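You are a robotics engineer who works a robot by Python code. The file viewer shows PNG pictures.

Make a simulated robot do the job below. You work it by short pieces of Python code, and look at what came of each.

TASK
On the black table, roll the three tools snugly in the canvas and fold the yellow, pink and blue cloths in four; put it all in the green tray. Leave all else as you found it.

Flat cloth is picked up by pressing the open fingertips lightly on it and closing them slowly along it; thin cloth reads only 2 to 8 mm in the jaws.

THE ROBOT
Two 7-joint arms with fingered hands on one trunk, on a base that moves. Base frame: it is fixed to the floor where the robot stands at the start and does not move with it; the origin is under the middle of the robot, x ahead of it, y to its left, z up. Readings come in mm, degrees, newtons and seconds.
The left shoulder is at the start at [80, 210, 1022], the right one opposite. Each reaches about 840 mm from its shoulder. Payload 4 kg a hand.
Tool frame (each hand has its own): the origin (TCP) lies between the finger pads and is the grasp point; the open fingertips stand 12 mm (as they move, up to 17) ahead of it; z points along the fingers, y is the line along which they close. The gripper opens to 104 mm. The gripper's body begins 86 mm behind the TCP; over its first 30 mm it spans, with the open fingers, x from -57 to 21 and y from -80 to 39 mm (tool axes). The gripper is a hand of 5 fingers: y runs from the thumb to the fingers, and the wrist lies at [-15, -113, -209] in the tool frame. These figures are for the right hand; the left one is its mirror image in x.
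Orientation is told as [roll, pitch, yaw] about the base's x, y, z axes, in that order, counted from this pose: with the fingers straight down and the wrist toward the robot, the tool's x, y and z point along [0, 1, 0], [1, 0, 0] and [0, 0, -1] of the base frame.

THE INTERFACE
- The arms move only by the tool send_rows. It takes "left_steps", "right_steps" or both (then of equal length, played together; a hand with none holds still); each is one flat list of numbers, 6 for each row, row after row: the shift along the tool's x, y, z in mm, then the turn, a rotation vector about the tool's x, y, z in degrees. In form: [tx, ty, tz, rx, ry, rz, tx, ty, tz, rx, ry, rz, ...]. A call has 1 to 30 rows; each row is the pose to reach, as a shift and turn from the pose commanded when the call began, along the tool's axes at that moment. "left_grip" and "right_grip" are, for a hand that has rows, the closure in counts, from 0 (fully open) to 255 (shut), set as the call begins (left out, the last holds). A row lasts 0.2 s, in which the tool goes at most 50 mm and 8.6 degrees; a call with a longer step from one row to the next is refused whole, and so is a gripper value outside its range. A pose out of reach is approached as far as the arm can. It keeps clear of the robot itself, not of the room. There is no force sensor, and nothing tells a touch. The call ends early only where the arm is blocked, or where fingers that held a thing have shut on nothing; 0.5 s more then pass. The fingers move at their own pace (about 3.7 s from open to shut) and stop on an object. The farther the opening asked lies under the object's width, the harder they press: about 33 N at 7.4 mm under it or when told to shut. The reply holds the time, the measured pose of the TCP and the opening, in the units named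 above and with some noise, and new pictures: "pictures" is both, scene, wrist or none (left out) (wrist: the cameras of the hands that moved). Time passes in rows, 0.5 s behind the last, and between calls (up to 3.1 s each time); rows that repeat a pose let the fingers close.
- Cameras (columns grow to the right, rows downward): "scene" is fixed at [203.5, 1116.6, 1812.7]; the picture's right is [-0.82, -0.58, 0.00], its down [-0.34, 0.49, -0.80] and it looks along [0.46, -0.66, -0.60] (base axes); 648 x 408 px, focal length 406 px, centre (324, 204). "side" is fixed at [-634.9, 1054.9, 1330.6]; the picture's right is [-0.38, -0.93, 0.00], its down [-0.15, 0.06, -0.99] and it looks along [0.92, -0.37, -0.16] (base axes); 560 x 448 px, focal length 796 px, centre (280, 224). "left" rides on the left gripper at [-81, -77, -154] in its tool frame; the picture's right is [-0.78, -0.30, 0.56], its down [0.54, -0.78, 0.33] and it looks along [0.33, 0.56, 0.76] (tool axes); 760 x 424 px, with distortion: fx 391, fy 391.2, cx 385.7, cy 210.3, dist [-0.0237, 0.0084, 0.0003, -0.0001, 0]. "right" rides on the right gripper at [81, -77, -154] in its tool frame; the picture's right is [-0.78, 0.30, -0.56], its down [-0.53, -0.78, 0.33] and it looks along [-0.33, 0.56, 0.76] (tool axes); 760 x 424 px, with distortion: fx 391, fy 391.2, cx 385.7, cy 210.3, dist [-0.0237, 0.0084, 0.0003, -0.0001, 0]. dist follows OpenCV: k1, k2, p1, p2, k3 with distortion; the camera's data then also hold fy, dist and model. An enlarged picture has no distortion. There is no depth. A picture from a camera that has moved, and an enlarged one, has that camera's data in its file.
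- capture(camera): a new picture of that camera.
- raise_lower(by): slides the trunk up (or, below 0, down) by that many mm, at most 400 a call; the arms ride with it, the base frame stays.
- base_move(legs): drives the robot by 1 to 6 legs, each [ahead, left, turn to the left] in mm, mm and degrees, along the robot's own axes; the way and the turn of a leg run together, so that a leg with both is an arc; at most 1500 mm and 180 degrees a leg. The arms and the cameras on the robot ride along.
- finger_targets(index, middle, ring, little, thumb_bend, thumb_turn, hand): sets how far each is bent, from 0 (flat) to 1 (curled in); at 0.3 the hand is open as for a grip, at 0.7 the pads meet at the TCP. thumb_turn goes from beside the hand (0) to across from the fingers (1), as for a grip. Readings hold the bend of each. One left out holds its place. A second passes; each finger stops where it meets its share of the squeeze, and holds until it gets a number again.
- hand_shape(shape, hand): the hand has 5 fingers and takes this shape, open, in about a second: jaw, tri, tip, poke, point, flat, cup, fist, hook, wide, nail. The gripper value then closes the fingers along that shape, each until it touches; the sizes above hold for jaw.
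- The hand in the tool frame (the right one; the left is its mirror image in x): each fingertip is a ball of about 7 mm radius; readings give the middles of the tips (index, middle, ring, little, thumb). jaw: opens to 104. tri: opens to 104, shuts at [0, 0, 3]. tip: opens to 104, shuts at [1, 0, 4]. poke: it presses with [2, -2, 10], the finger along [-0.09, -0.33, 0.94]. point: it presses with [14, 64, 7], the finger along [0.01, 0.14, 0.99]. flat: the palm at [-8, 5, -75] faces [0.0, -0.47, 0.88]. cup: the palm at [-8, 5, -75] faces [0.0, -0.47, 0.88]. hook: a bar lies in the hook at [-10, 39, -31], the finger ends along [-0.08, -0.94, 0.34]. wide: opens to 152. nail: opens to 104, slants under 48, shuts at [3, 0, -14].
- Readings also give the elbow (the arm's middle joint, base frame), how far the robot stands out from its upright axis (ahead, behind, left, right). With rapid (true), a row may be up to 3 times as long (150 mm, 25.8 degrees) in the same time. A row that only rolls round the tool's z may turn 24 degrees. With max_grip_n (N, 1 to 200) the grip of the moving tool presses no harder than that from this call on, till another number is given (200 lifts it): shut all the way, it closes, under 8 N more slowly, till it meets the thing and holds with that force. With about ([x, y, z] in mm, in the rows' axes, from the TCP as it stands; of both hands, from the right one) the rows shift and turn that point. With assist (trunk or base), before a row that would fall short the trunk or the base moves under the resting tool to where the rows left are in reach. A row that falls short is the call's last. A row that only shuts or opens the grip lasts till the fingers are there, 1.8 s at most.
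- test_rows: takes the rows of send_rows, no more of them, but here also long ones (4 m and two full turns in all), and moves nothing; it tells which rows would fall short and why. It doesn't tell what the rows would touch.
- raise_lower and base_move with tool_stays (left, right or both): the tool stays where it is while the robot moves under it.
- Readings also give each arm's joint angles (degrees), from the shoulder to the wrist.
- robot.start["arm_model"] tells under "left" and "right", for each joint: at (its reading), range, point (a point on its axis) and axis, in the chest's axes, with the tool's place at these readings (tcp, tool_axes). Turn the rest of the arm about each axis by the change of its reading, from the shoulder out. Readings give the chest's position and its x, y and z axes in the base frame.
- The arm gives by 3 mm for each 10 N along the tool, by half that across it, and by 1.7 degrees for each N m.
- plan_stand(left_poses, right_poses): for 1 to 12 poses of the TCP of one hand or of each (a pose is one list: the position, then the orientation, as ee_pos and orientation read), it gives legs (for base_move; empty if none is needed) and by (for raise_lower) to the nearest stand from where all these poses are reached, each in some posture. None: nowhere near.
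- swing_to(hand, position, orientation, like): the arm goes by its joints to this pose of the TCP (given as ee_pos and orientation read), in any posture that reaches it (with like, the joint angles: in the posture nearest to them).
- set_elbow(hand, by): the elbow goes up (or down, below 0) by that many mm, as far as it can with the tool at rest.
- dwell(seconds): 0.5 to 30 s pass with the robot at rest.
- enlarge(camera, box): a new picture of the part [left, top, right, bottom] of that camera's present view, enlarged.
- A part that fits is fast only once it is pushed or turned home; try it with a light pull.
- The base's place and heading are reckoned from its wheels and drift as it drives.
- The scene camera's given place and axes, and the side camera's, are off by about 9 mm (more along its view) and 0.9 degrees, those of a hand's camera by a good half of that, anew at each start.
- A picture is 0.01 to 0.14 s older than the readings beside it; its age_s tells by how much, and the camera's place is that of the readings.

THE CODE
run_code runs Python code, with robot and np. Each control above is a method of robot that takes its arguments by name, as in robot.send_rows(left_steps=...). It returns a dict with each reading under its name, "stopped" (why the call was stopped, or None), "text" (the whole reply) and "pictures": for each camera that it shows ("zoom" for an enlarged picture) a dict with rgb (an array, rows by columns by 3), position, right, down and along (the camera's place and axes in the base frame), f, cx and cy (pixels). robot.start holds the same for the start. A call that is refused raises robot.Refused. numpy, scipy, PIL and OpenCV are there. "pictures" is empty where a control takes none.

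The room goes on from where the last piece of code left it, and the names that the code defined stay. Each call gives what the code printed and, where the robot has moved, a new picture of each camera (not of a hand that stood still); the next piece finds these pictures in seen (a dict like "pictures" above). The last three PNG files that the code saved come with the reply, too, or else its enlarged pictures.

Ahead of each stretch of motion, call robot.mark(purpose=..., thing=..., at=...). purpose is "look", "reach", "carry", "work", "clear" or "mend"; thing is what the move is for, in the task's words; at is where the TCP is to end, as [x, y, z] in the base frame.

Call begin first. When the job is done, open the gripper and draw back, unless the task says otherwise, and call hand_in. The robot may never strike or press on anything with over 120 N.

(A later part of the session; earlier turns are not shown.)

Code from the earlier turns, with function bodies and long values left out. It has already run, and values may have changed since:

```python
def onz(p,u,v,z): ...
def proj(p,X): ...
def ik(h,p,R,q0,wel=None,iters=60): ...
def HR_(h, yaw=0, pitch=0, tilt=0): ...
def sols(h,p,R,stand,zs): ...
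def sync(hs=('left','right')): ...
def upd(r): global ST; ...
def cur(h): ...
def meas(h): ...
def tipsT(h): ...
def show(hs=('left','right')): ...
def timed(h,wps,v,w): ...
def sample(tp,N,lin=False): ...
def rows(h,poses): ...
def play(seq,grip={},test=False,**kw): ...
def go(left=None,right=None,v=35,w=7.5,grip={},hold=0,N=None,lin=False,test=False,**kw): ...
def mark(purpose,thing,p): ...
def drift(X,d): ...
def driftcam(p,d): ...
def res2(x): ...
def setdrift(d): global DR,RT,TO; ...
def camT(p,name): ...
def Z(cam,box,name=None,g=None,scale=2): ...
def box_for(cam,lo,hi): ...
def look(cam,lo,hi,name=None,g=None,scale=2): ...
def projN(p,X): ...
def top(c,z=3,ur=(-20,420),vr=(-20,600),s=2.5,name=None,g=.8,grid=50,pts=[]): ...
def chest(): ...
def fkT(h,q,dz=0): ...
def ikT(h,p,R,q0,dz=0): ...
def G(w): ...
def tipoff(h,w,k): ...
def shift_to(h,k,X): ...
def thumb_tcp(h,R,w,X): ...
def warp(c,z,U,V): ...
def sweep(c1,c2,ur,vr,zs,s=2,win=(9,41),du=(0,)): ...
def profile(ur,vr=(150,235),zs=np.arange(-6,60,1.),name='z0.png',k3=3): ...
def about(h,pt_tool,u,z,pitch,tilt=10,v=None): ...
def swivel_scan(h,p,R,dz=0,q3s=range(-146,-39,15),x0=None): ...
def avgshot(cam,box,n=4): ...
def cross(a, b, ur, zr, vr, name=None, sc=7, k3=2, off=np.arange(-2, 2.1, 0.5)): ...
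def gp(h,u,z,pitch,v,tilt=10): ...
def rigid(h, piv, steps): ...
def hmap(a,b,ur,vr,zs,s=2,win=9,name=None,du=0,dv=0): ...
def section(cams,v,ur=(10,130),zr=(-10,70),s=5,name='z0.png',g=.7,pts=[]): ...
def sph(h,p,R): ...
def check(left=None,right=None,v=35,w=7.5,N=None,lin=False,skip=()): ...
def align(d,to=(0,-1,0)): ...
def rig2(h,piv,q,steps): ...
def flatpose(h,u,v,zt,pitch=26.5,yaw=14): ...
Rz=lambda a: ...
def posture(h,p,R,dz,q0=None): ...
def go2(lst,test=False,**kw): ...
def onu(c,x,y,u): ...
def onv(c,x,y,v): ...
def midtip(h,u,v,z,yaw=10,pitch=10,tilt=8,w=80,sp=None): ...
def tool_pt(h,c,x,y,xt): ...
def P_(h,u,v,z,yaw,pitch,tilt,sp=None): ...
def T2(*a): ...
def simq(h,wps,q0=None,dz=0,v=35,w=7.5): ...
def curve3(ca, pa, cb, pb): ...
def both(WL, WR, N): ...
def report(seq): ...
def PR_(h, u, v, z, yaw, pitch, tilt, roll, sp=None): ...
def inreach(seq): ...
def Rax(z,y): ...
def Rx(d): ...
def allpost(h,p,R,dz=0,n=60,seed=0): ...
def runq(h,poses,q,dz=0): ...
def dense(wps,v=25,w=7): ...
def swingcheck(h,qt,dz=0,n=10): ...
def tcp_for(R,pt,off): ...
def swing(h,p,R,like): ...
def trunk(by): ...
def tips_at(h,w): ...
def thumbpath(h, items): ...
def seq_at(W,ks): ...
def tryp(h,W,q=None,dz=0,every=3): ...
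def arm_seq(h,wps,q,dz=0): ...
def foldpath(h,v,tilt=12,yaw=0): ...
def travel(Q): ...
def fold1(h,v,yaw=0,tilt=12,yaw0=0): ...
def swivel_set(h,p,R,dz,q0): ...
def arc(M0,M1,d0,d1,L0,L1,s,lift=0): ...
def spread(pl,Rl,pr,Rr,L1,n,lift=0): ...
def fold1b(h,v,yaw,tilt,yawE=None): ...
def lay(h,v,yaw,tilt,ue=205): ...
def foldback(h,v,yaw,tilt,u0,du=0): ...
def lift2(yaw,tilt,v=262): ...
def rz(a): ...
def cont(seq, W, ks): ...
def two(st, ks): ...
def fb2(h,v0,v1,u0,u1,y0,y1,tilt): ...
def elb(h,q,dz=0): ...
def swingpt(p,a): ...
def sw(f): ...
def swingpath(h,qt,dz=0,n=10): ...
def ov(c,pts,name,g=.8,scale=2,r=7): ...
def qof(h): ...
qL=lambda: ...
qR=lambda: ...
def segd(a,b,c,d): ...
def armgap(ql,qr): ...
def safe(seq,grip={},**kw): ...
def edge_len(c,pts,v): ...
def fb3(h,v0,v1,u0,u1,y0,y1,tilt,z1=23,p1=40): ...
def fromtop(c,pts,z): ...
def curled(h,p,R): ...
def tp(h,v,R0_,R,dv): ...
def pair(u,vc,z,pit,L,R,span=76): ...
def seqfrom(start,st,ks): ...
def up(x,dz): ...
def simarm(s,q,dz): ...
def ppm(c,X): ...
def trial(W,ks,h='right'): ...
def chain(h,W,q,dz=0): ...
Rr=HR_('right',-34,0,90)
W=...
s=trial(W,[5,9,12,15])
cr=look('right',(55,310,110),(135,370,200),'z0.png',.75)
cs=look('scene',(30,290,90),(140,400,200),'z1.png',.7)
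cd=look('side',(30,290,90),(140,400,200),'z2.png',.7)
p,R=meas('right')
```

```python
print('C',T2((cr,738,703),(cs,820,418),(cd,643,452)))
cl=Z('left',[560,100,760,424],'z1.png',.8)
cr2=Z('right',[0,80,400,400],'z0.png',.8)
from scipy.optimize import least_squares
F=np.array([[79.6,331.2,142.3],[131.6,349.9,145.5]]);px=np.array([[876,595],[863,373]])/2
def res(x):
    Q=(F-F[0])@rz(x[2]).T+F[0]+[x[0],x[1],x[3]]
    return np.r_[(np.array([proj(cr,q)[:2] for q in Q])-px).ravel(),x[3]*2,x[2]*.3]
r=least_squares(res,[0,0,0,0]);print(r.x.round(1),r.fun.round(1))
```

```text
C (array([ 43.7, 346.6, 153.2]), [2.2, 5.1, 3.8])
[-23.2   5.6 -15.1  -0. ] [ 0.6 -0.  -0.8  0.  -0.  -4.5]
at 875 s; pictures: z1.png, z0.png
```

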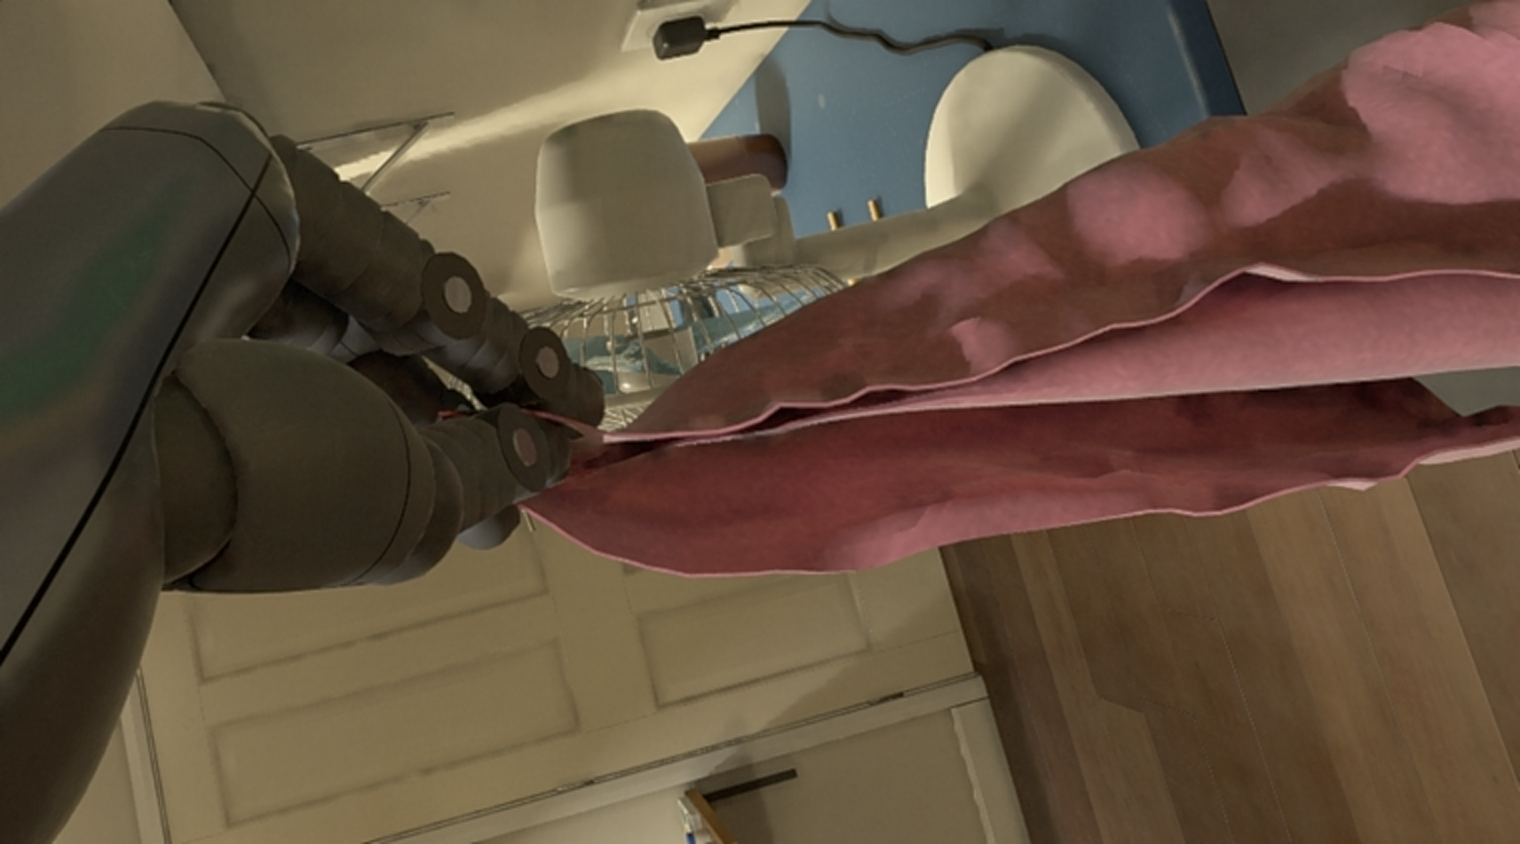

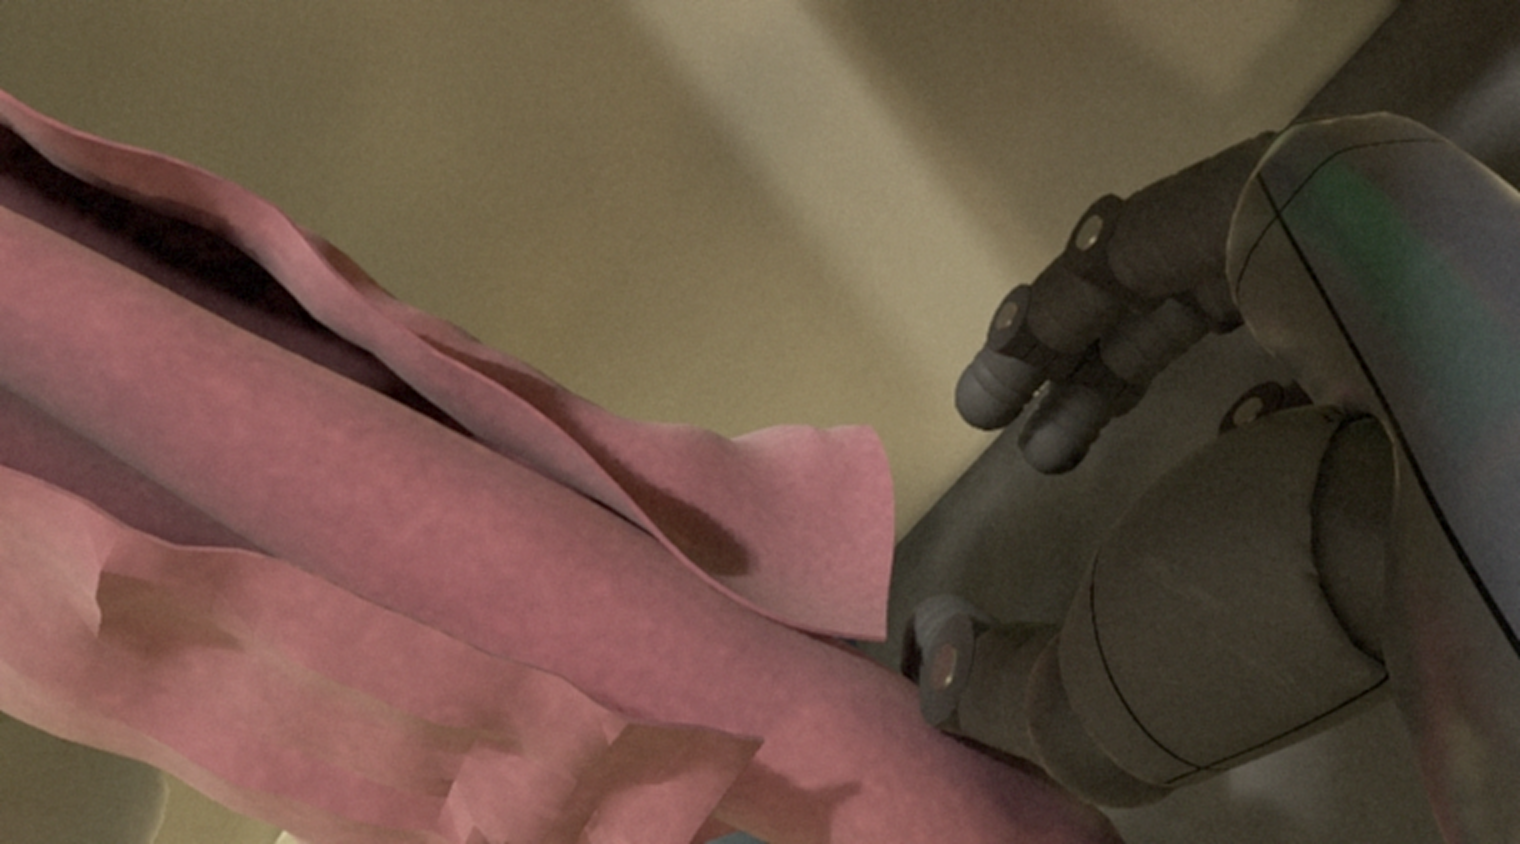

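```python
W=[(np.array([91,343,121.]),Rr),(np.array([85,344,126.]),Rr)]
s=trial(W,[2,4])
safe(s);show(['right']);print(tipsT('right')[[0,1,4]].round(1))
cr1=cr
cr=look('right',(45,315,110),(125,375,200),'z0.png',.75)
cl=Z('left',[560,100,760,424],'z1.png',.8)
```

```text
(14, np.float64(0.0), 180, 2) [[91.0, -31.0, -71.0, 30.0, 137.0, -57.0, -99.0], [87.0, -31.0, -69.0, 33.0, 138.0, -56.0, -99.0]]
rows 4 span 267 272 {'lupper': (42, 3, 6)}
max step 7.0
right t 876.5 pos [ 84.8 344.5 125.6] err [-0.2  0.5 -0.4] rot err [-0.1 -0.2  0.1] open 31.8 elbow [-291.  154.  350.] q [ 87. -31. -69.  33. 137. -56. -99.]
[[106.2 335.4 133.6]
 [106.3 334.4 116.8]
 [ 65.4 359.6 125.5]]
at 876 s; pictures: scene, right, side, z0.png, z1.png
```

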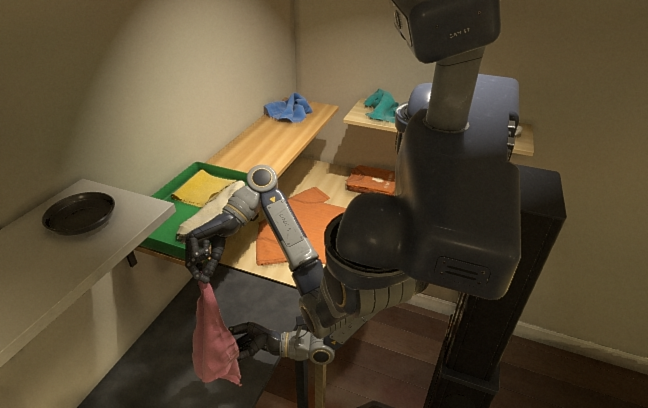

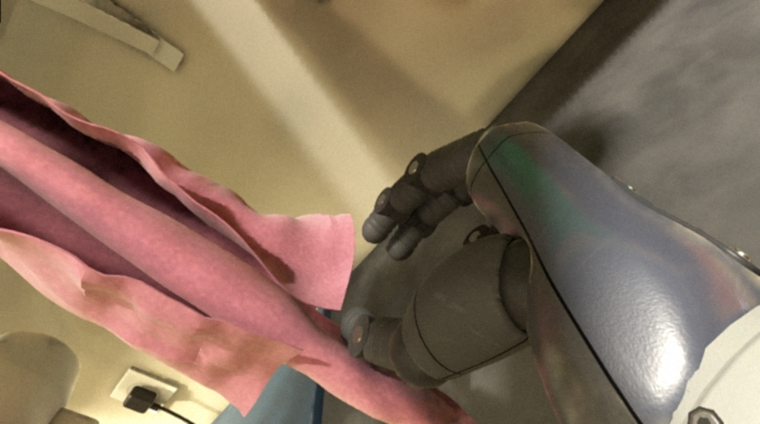

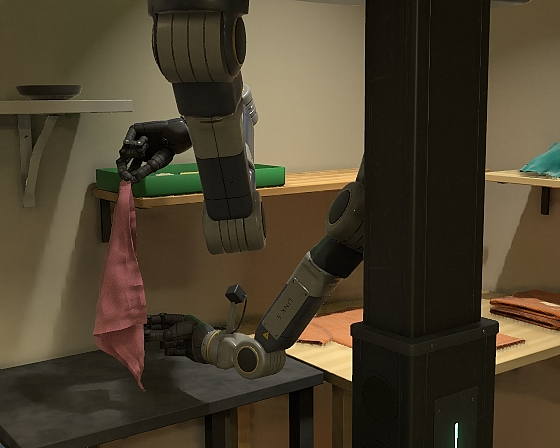

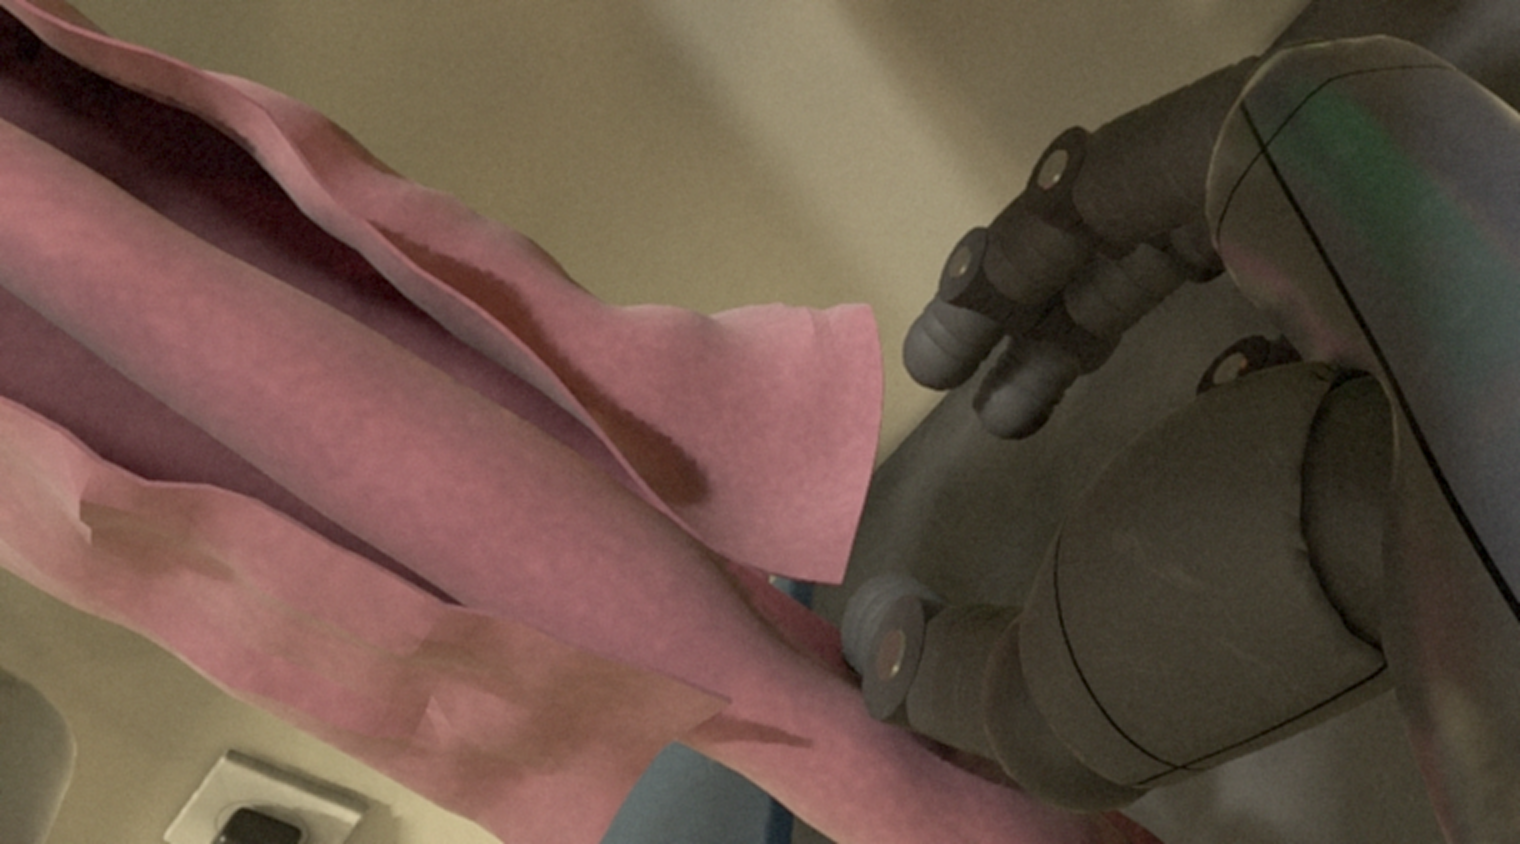

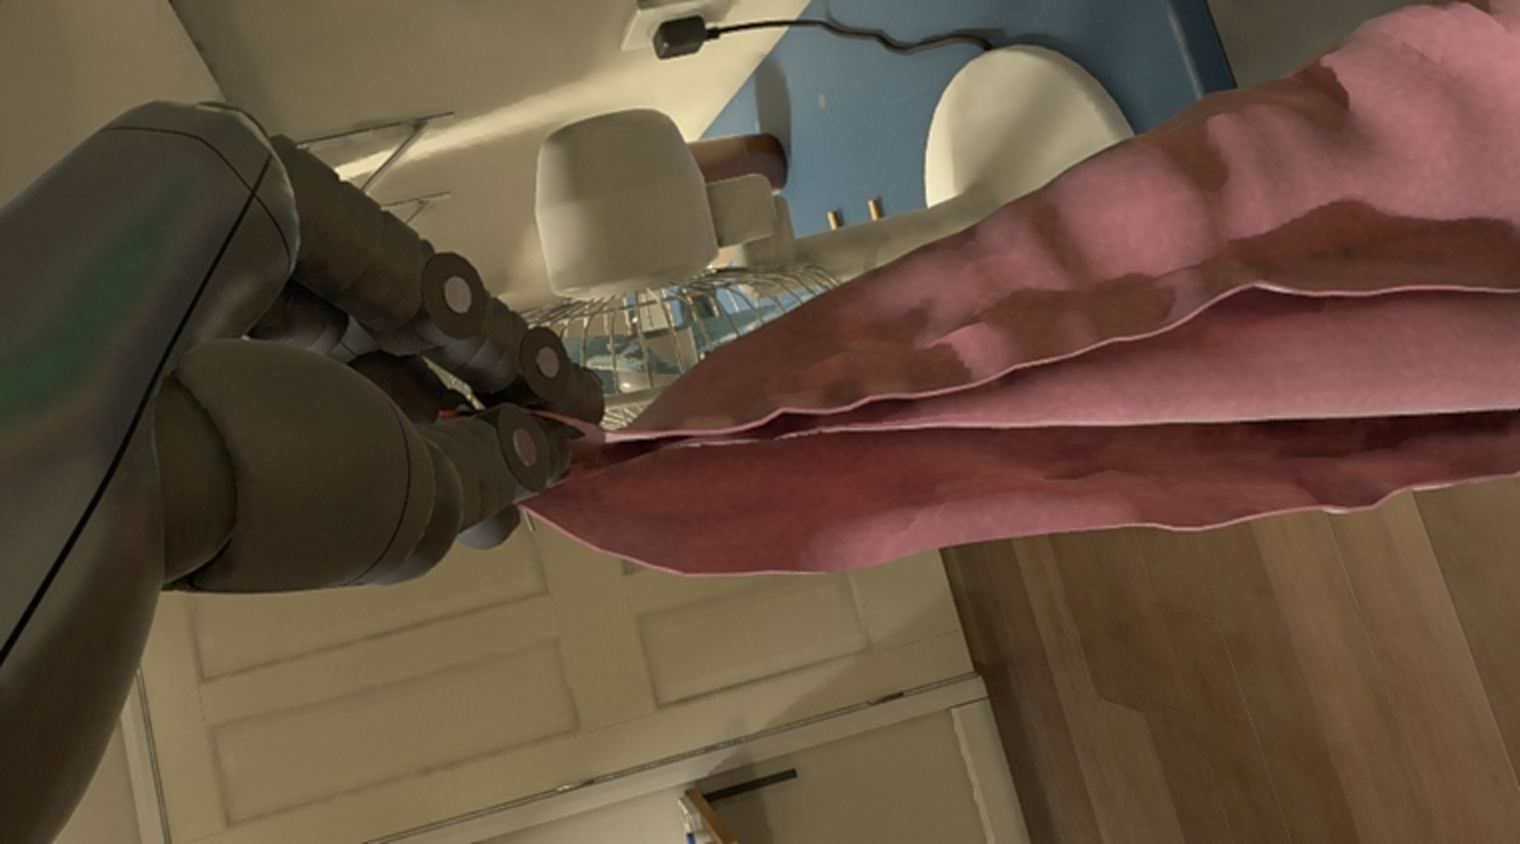

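```python
p,R=meas('right')
for n,a,b in[('A',(876,595),(842,583)),('bulge',(863,371),(868,305)),('spot end',(730,525),(705,500))]:
    X,e=T2((cr1,*a),(cr,*b));print(n,X,e,(R.T@(X-p)).round(1))
for x in curve3(cl,[(1350,294),(1430,290),(1515,290)],cr,[(-150,-70),(0,5),(100,35),(200,72),(260,105),(330,195),(400,255),(500,330),(590,420),(650,490),(720,555),(842,583)]): print(x)
for z in(138,140,142,144):
    X=onz(cr,842/2,583/2,z);print(X.round(1),(R.T@(X-p)).round(1),np.linalg.norm(X-meas('left')[0]).round())
for z in(143,145,147):
    X=onz(cr,868/2,305/2,z);print('bulge',X.round(1),(R.T@(X-p)).round(1))
```

```text
A [274.9 512.6  31.1] [2.4, 2.4] [-94.7  63.7 245.6]
bulge [ 81.5 324.4 156.2] [1.0, 1.0] [ 30.6   8.6 -18.5]
spot end [209.1 462.1 115.9] [1.6, 1.6] [ -9.8  37.5 166.9]
[77.8, 353.5, 218.3, 0.1]
[74.7, 354.6, 199.4, 0.1]
[70.1, 360.1, 174.0, 0.0]
[ 63.8 356.  138. ] [ 12.5 -23.8  -2.2] 255.0
[ 59.7 353.  140. ] [ 14.5 -25.5  -6.9] 254.0
[ 55.7 350.  142. ] [ 16.5 -27.1 -11.7] 252.0
[ 51.7 347.  144. ] [ 18.5 -28.8 -16.4] 251.0
bulge [128.2 344.9 143. ] [17.3 35.9 24.6]
bulge [121.7 342.1 145. ] [19.3 32.  18.5]
bulge [115.1 339.2 147. ] [21.3 28.2 12.5]
at 876 s; pictures: none, as the robot has not moved
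```

```python
p0,R=cur('right');p1=p0+7*R[:,1]
s={'right':[(p0+2.5*R[:,1],R),(p0+5*R[:,1],R),(p1,R),(p1+[-7,6,7],R),(p1+[-8,7,23],R),(p1+[-7,7,31],R)]}
safe(s,{'right':G(46)},max_grip_n=20);show(['right']);print(tipsT('right')[[0,1,4]].round(1))
cr=look('right',(45,315,120),(125,375,200),'z0.png',.75)
cl=Z('left',[560,100,760,424],'z1.png',.8)
cs=look('scene',(30,290,90),(140,400,200),'z2.png',.7)
```

```text
right t 878.2 pos [ 83.5 347.8 156.7] err [-0.3  0.7 -0.3] rot err [-0.1 -0.   0.1] open 45.6 elbow [-321.  163.  361.] q [ 77. -35. -64.  46. 137. -50. -96.]
[[110.9 334.1 165.2]
 [111.3 333.7 149.1]
 [ 59.2 368.1 157. ]]
at 879 s; pictures: scene, right, side, z0.png, z1.png, z2.png
```

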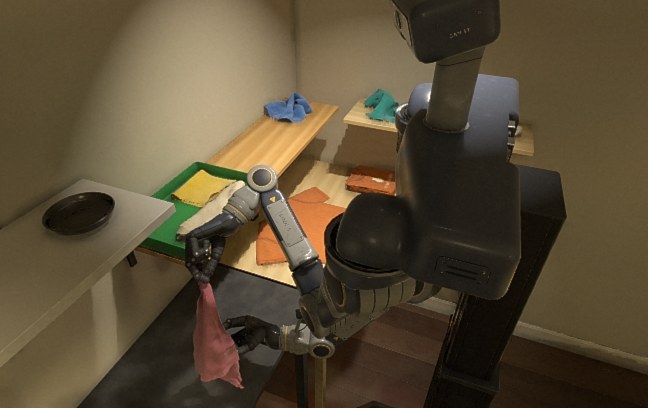

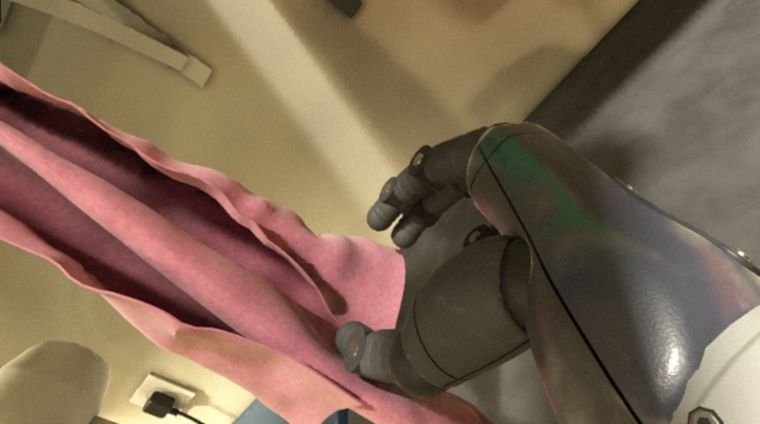

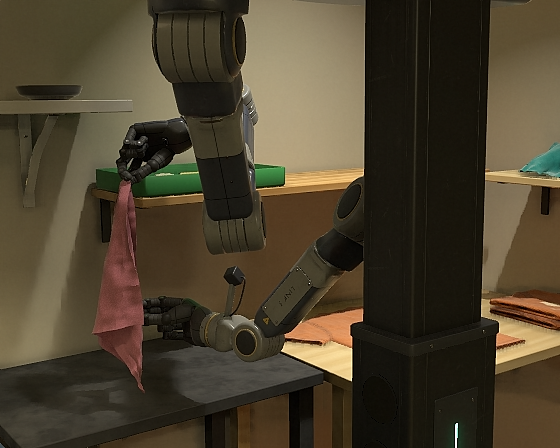

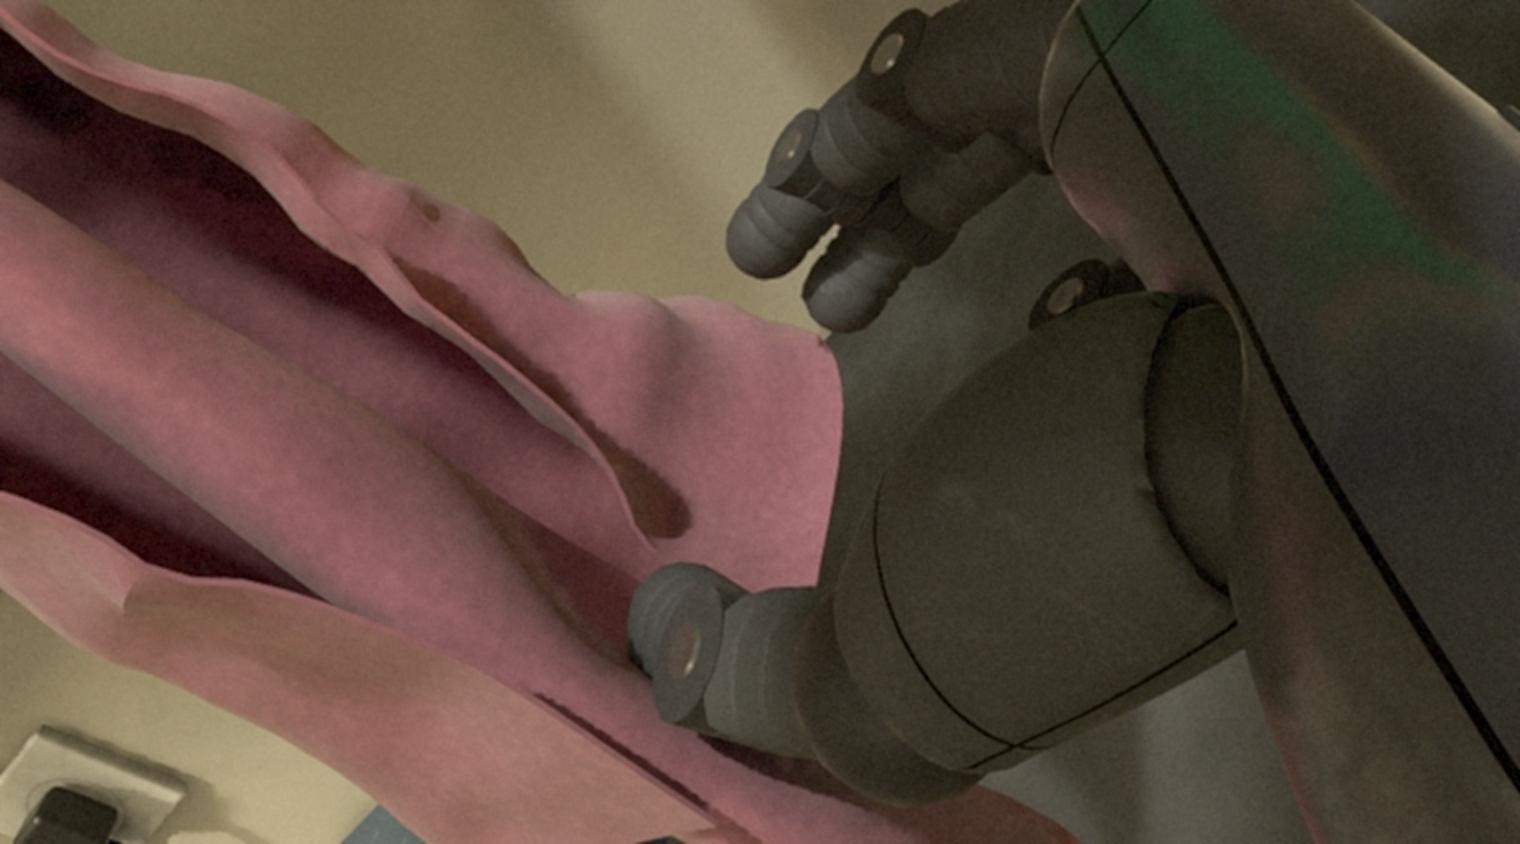

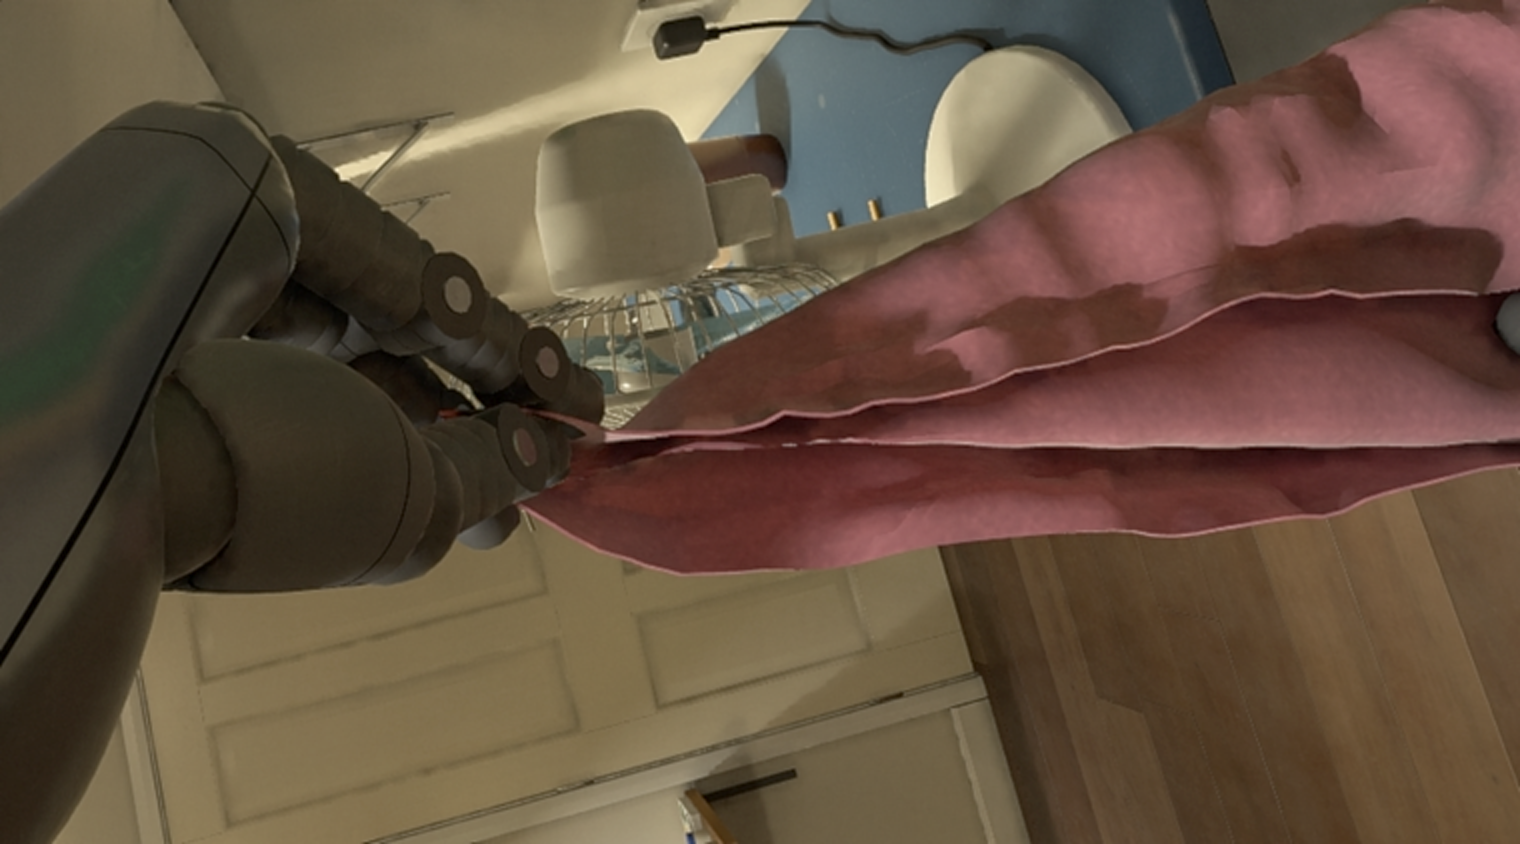

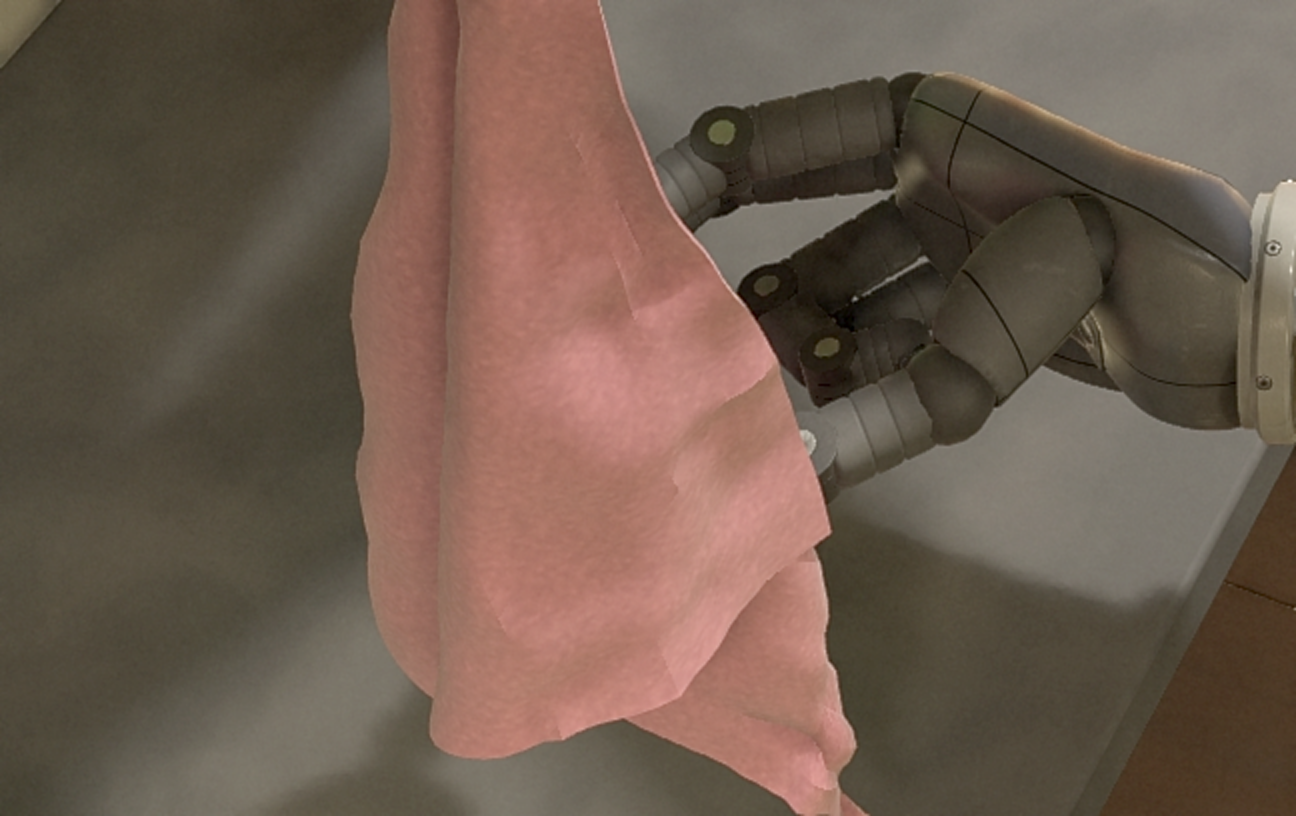

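```python
p,R=meas('right')
cl=Z('left',[690,170,760,330],'z1.png',.8)
cl0=Z('left',[560,100,760,424])
for x in curve3(cl0,[(1250,298),(1335,291),(1360,296),(1430,290),(1480,295),(1515,293)],cr,[(-100,-80),(10,0),(70,55),(150,95),(230,125),(280,160),(330,215),(390,265),(450,320),(520,375),(590,440),(625,495),(660,550),(700,580)]): print(x,(R.T@(np.array(x[:3])-p)).round(1))
print('thumb in left cam',np.array(proj(cl0,tipsT('right')[4])[:2])*2,'in right',np.array(proj(cr,tipsT('right')[4])[:2])*2)
for z in(136,139,142):
    print([ (R.T@(onz(cr,x/2,y/2,zz)-p)).round().tolist() for x,y,zz in[(818,585,z),(838,450,z),(838,355,z+5)]])
```

```text
[81.9, 350.9, 242.1, 0.0] [85.4 -2.9  1.5]
[79.2, 353.6, 221.1, 0.0] [64.4 -6.7  2.3]
[77.1, 353.0, 216.7, 0.1] [60.  -8.1  0.6]
[74.8, 355.5, 198.3, 0.0] [ 41.6 -11.5   1.5]
[71.4, 355.7, 187.4, 0.0] [ 30.7 -14.4  -0.3]
[69.7, 359.2, 175.3, 0.0] [ 18.6 -17.8   1.7]
thumb in left cam [1560.   327.4] in right [676.8 623. ]
[[-21.0, -16.0, 5.0], [-21.0, 8.0, 11.0], [-16.0, 25.0, 12.0]]
[[-18.0, -18.0, 0.0], [-18.0, 6.0, 6.0], [-13.0, 21.0, 7.0]]
[[-15.0, -20.0, -5.0], [-15.0, 3.0, 1.0], [-10.0, 18.0, 2.0]]
at 879 s; pictures: z1.png
```

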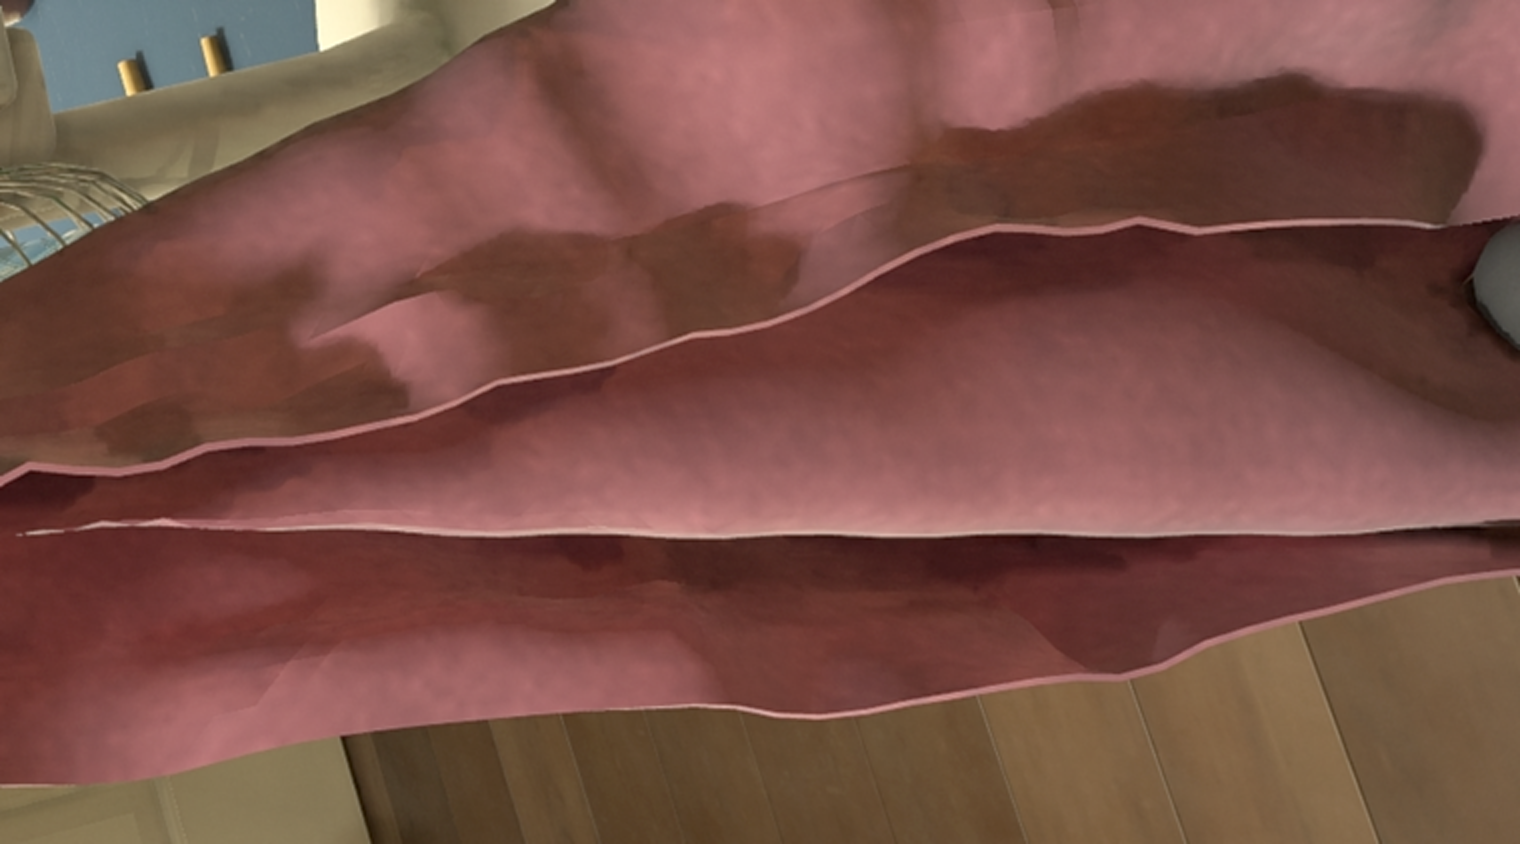

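```python
p0,R=cur('right');R2=HR_('right',-36,0,90)
s={'right':[(p0+R@[0,0,8],R),(p0+R@[0,-1,14],R),(p0+R@[0,-3,17],R),(p0+R@[0,-5,18],R),(p0+R@[0,-7,18],R)]}
safe(s,{'right':G(24)},max_grip_n=20);show(['right']);print(tipsT('right')[[0,1,4]].round(1))
p,R=meas('right')
cr=look('right',p-[40,35,35],p+[40,35,45],'z0.png',.75)
cl0=Z('left',[560,100,760,424],'z1.png',.8)
cs=look('scene',(30,290,90),(140,400,200),'z2.png',.7)
```

```text
STOPPED stopped in row 5 (right hand): the held thing left the tool; the commanded pose is now the measured one
t: 880.3
left_ee_pos: [714.2, 778.8, 1192.4]
left_orientation: [56.0, -3.7, 39.6]
left_opening: 0.0
left_shape: tri
left_bend: [0.64, 0.74, 1.0, 1.0, 0.7, 1.0]
left_fingertips: [[-13.8, 6.0, 4.8], [9.7, -7.3, -1.1], [25.4, -3.5, -65.8], [37.2, -4.1, -70.0], [-4.1, 1.0, 2.6]]
left_joint angles: [-46.6, 34.7, 9.9, 86.6, -82.8, -115.8, 1.3]
left_elbow: [490.9, 659.0, 1145.0]
right_ee_pos: [718.1, 783.9, 956.9]
right_orientation: [90.0, -0.2, -20.3]
right_opening: 21.6
right_shape: tri
right_bend: [0.6, 0.61, 0.95, 0.96, 0.62, 1.0]
right_fingertips: [[8.8, 18.8, 3.1], [-8.8, 19.0, 3.9], [-24.3, -7
Traceback (most recent call last):
  File "code534", line 3, in <module>
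    safe(s,{'right':G(24)},max_grip_n=20);show(['right']);print(tipsT('right')[[0,1,4]].round(1))
    ~~~~^^^^^^^^^^^^^^^^^^^^^^^^^^^^^^^^^
  File "code418", line 3, in safe
    return play(seq,grip,**kw)
  File "code10", line 42, in play
    if r['stopped']: print(r['text'][:600]);sync(seq.keys());raise RuntimeError('stopped')
                                                             ^^^^^^^^^^^^^^^^^^^^^^^^^^^^^
RuntimeError: stopped
at 880 s; pictures: scene, right, side
```

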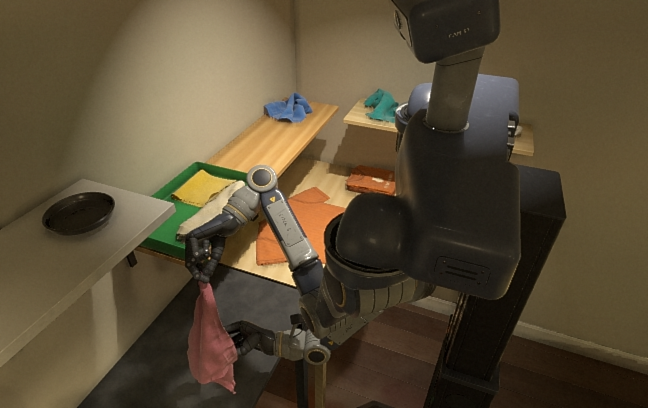

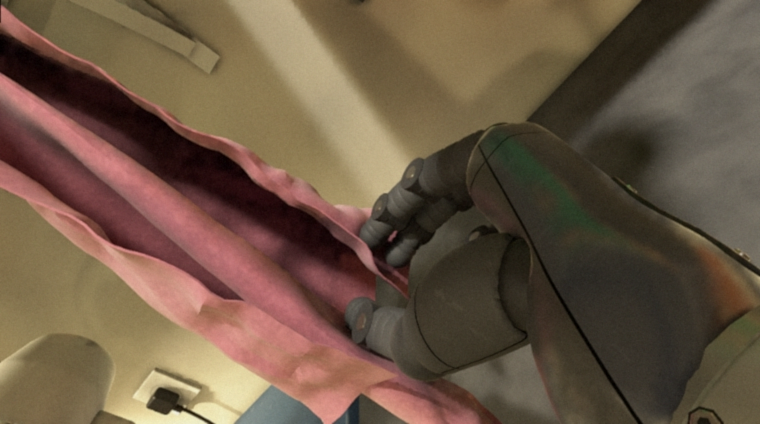

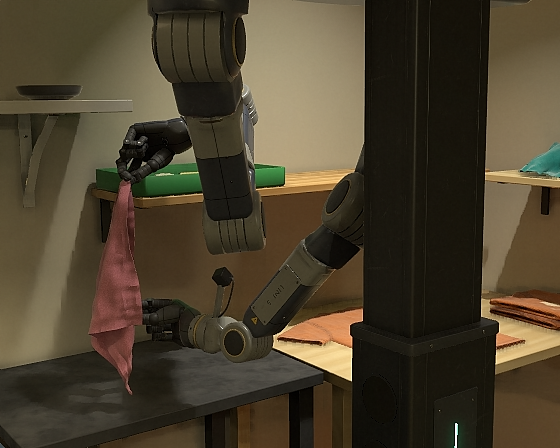

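```python
show();p,R=meas('right')
cr=look('right',p-[40,35,35],p+[40,35,45],'z0.png',.7)
cl0=Z('left',[560,100,760,424],'z1.png',.8)
cs=look('scene',(30,290,90),(140,400,200),'z2.png',.7)
```

```text
left t 880.3 pos [ 82.9 363.2 392.4] err [0.9 1.2 0.4] rot err [-0.1  0.3 -0. ] open 0.0 elbow [-162.  299.  345.] q [ -47.   35.   10.   87.  -83. -116.    1.]
right t 880.3 pos [ 87.9 367.2 156.9] err [0. 0. 0.] rot err [0. 0. 0.] open 21.6 elbow [-308.  173.  365.] q [ 82. -36. -66.  41. 136. -51. -99.]
at 882 s; pictures: z0.png, z1.png, z2.png
```

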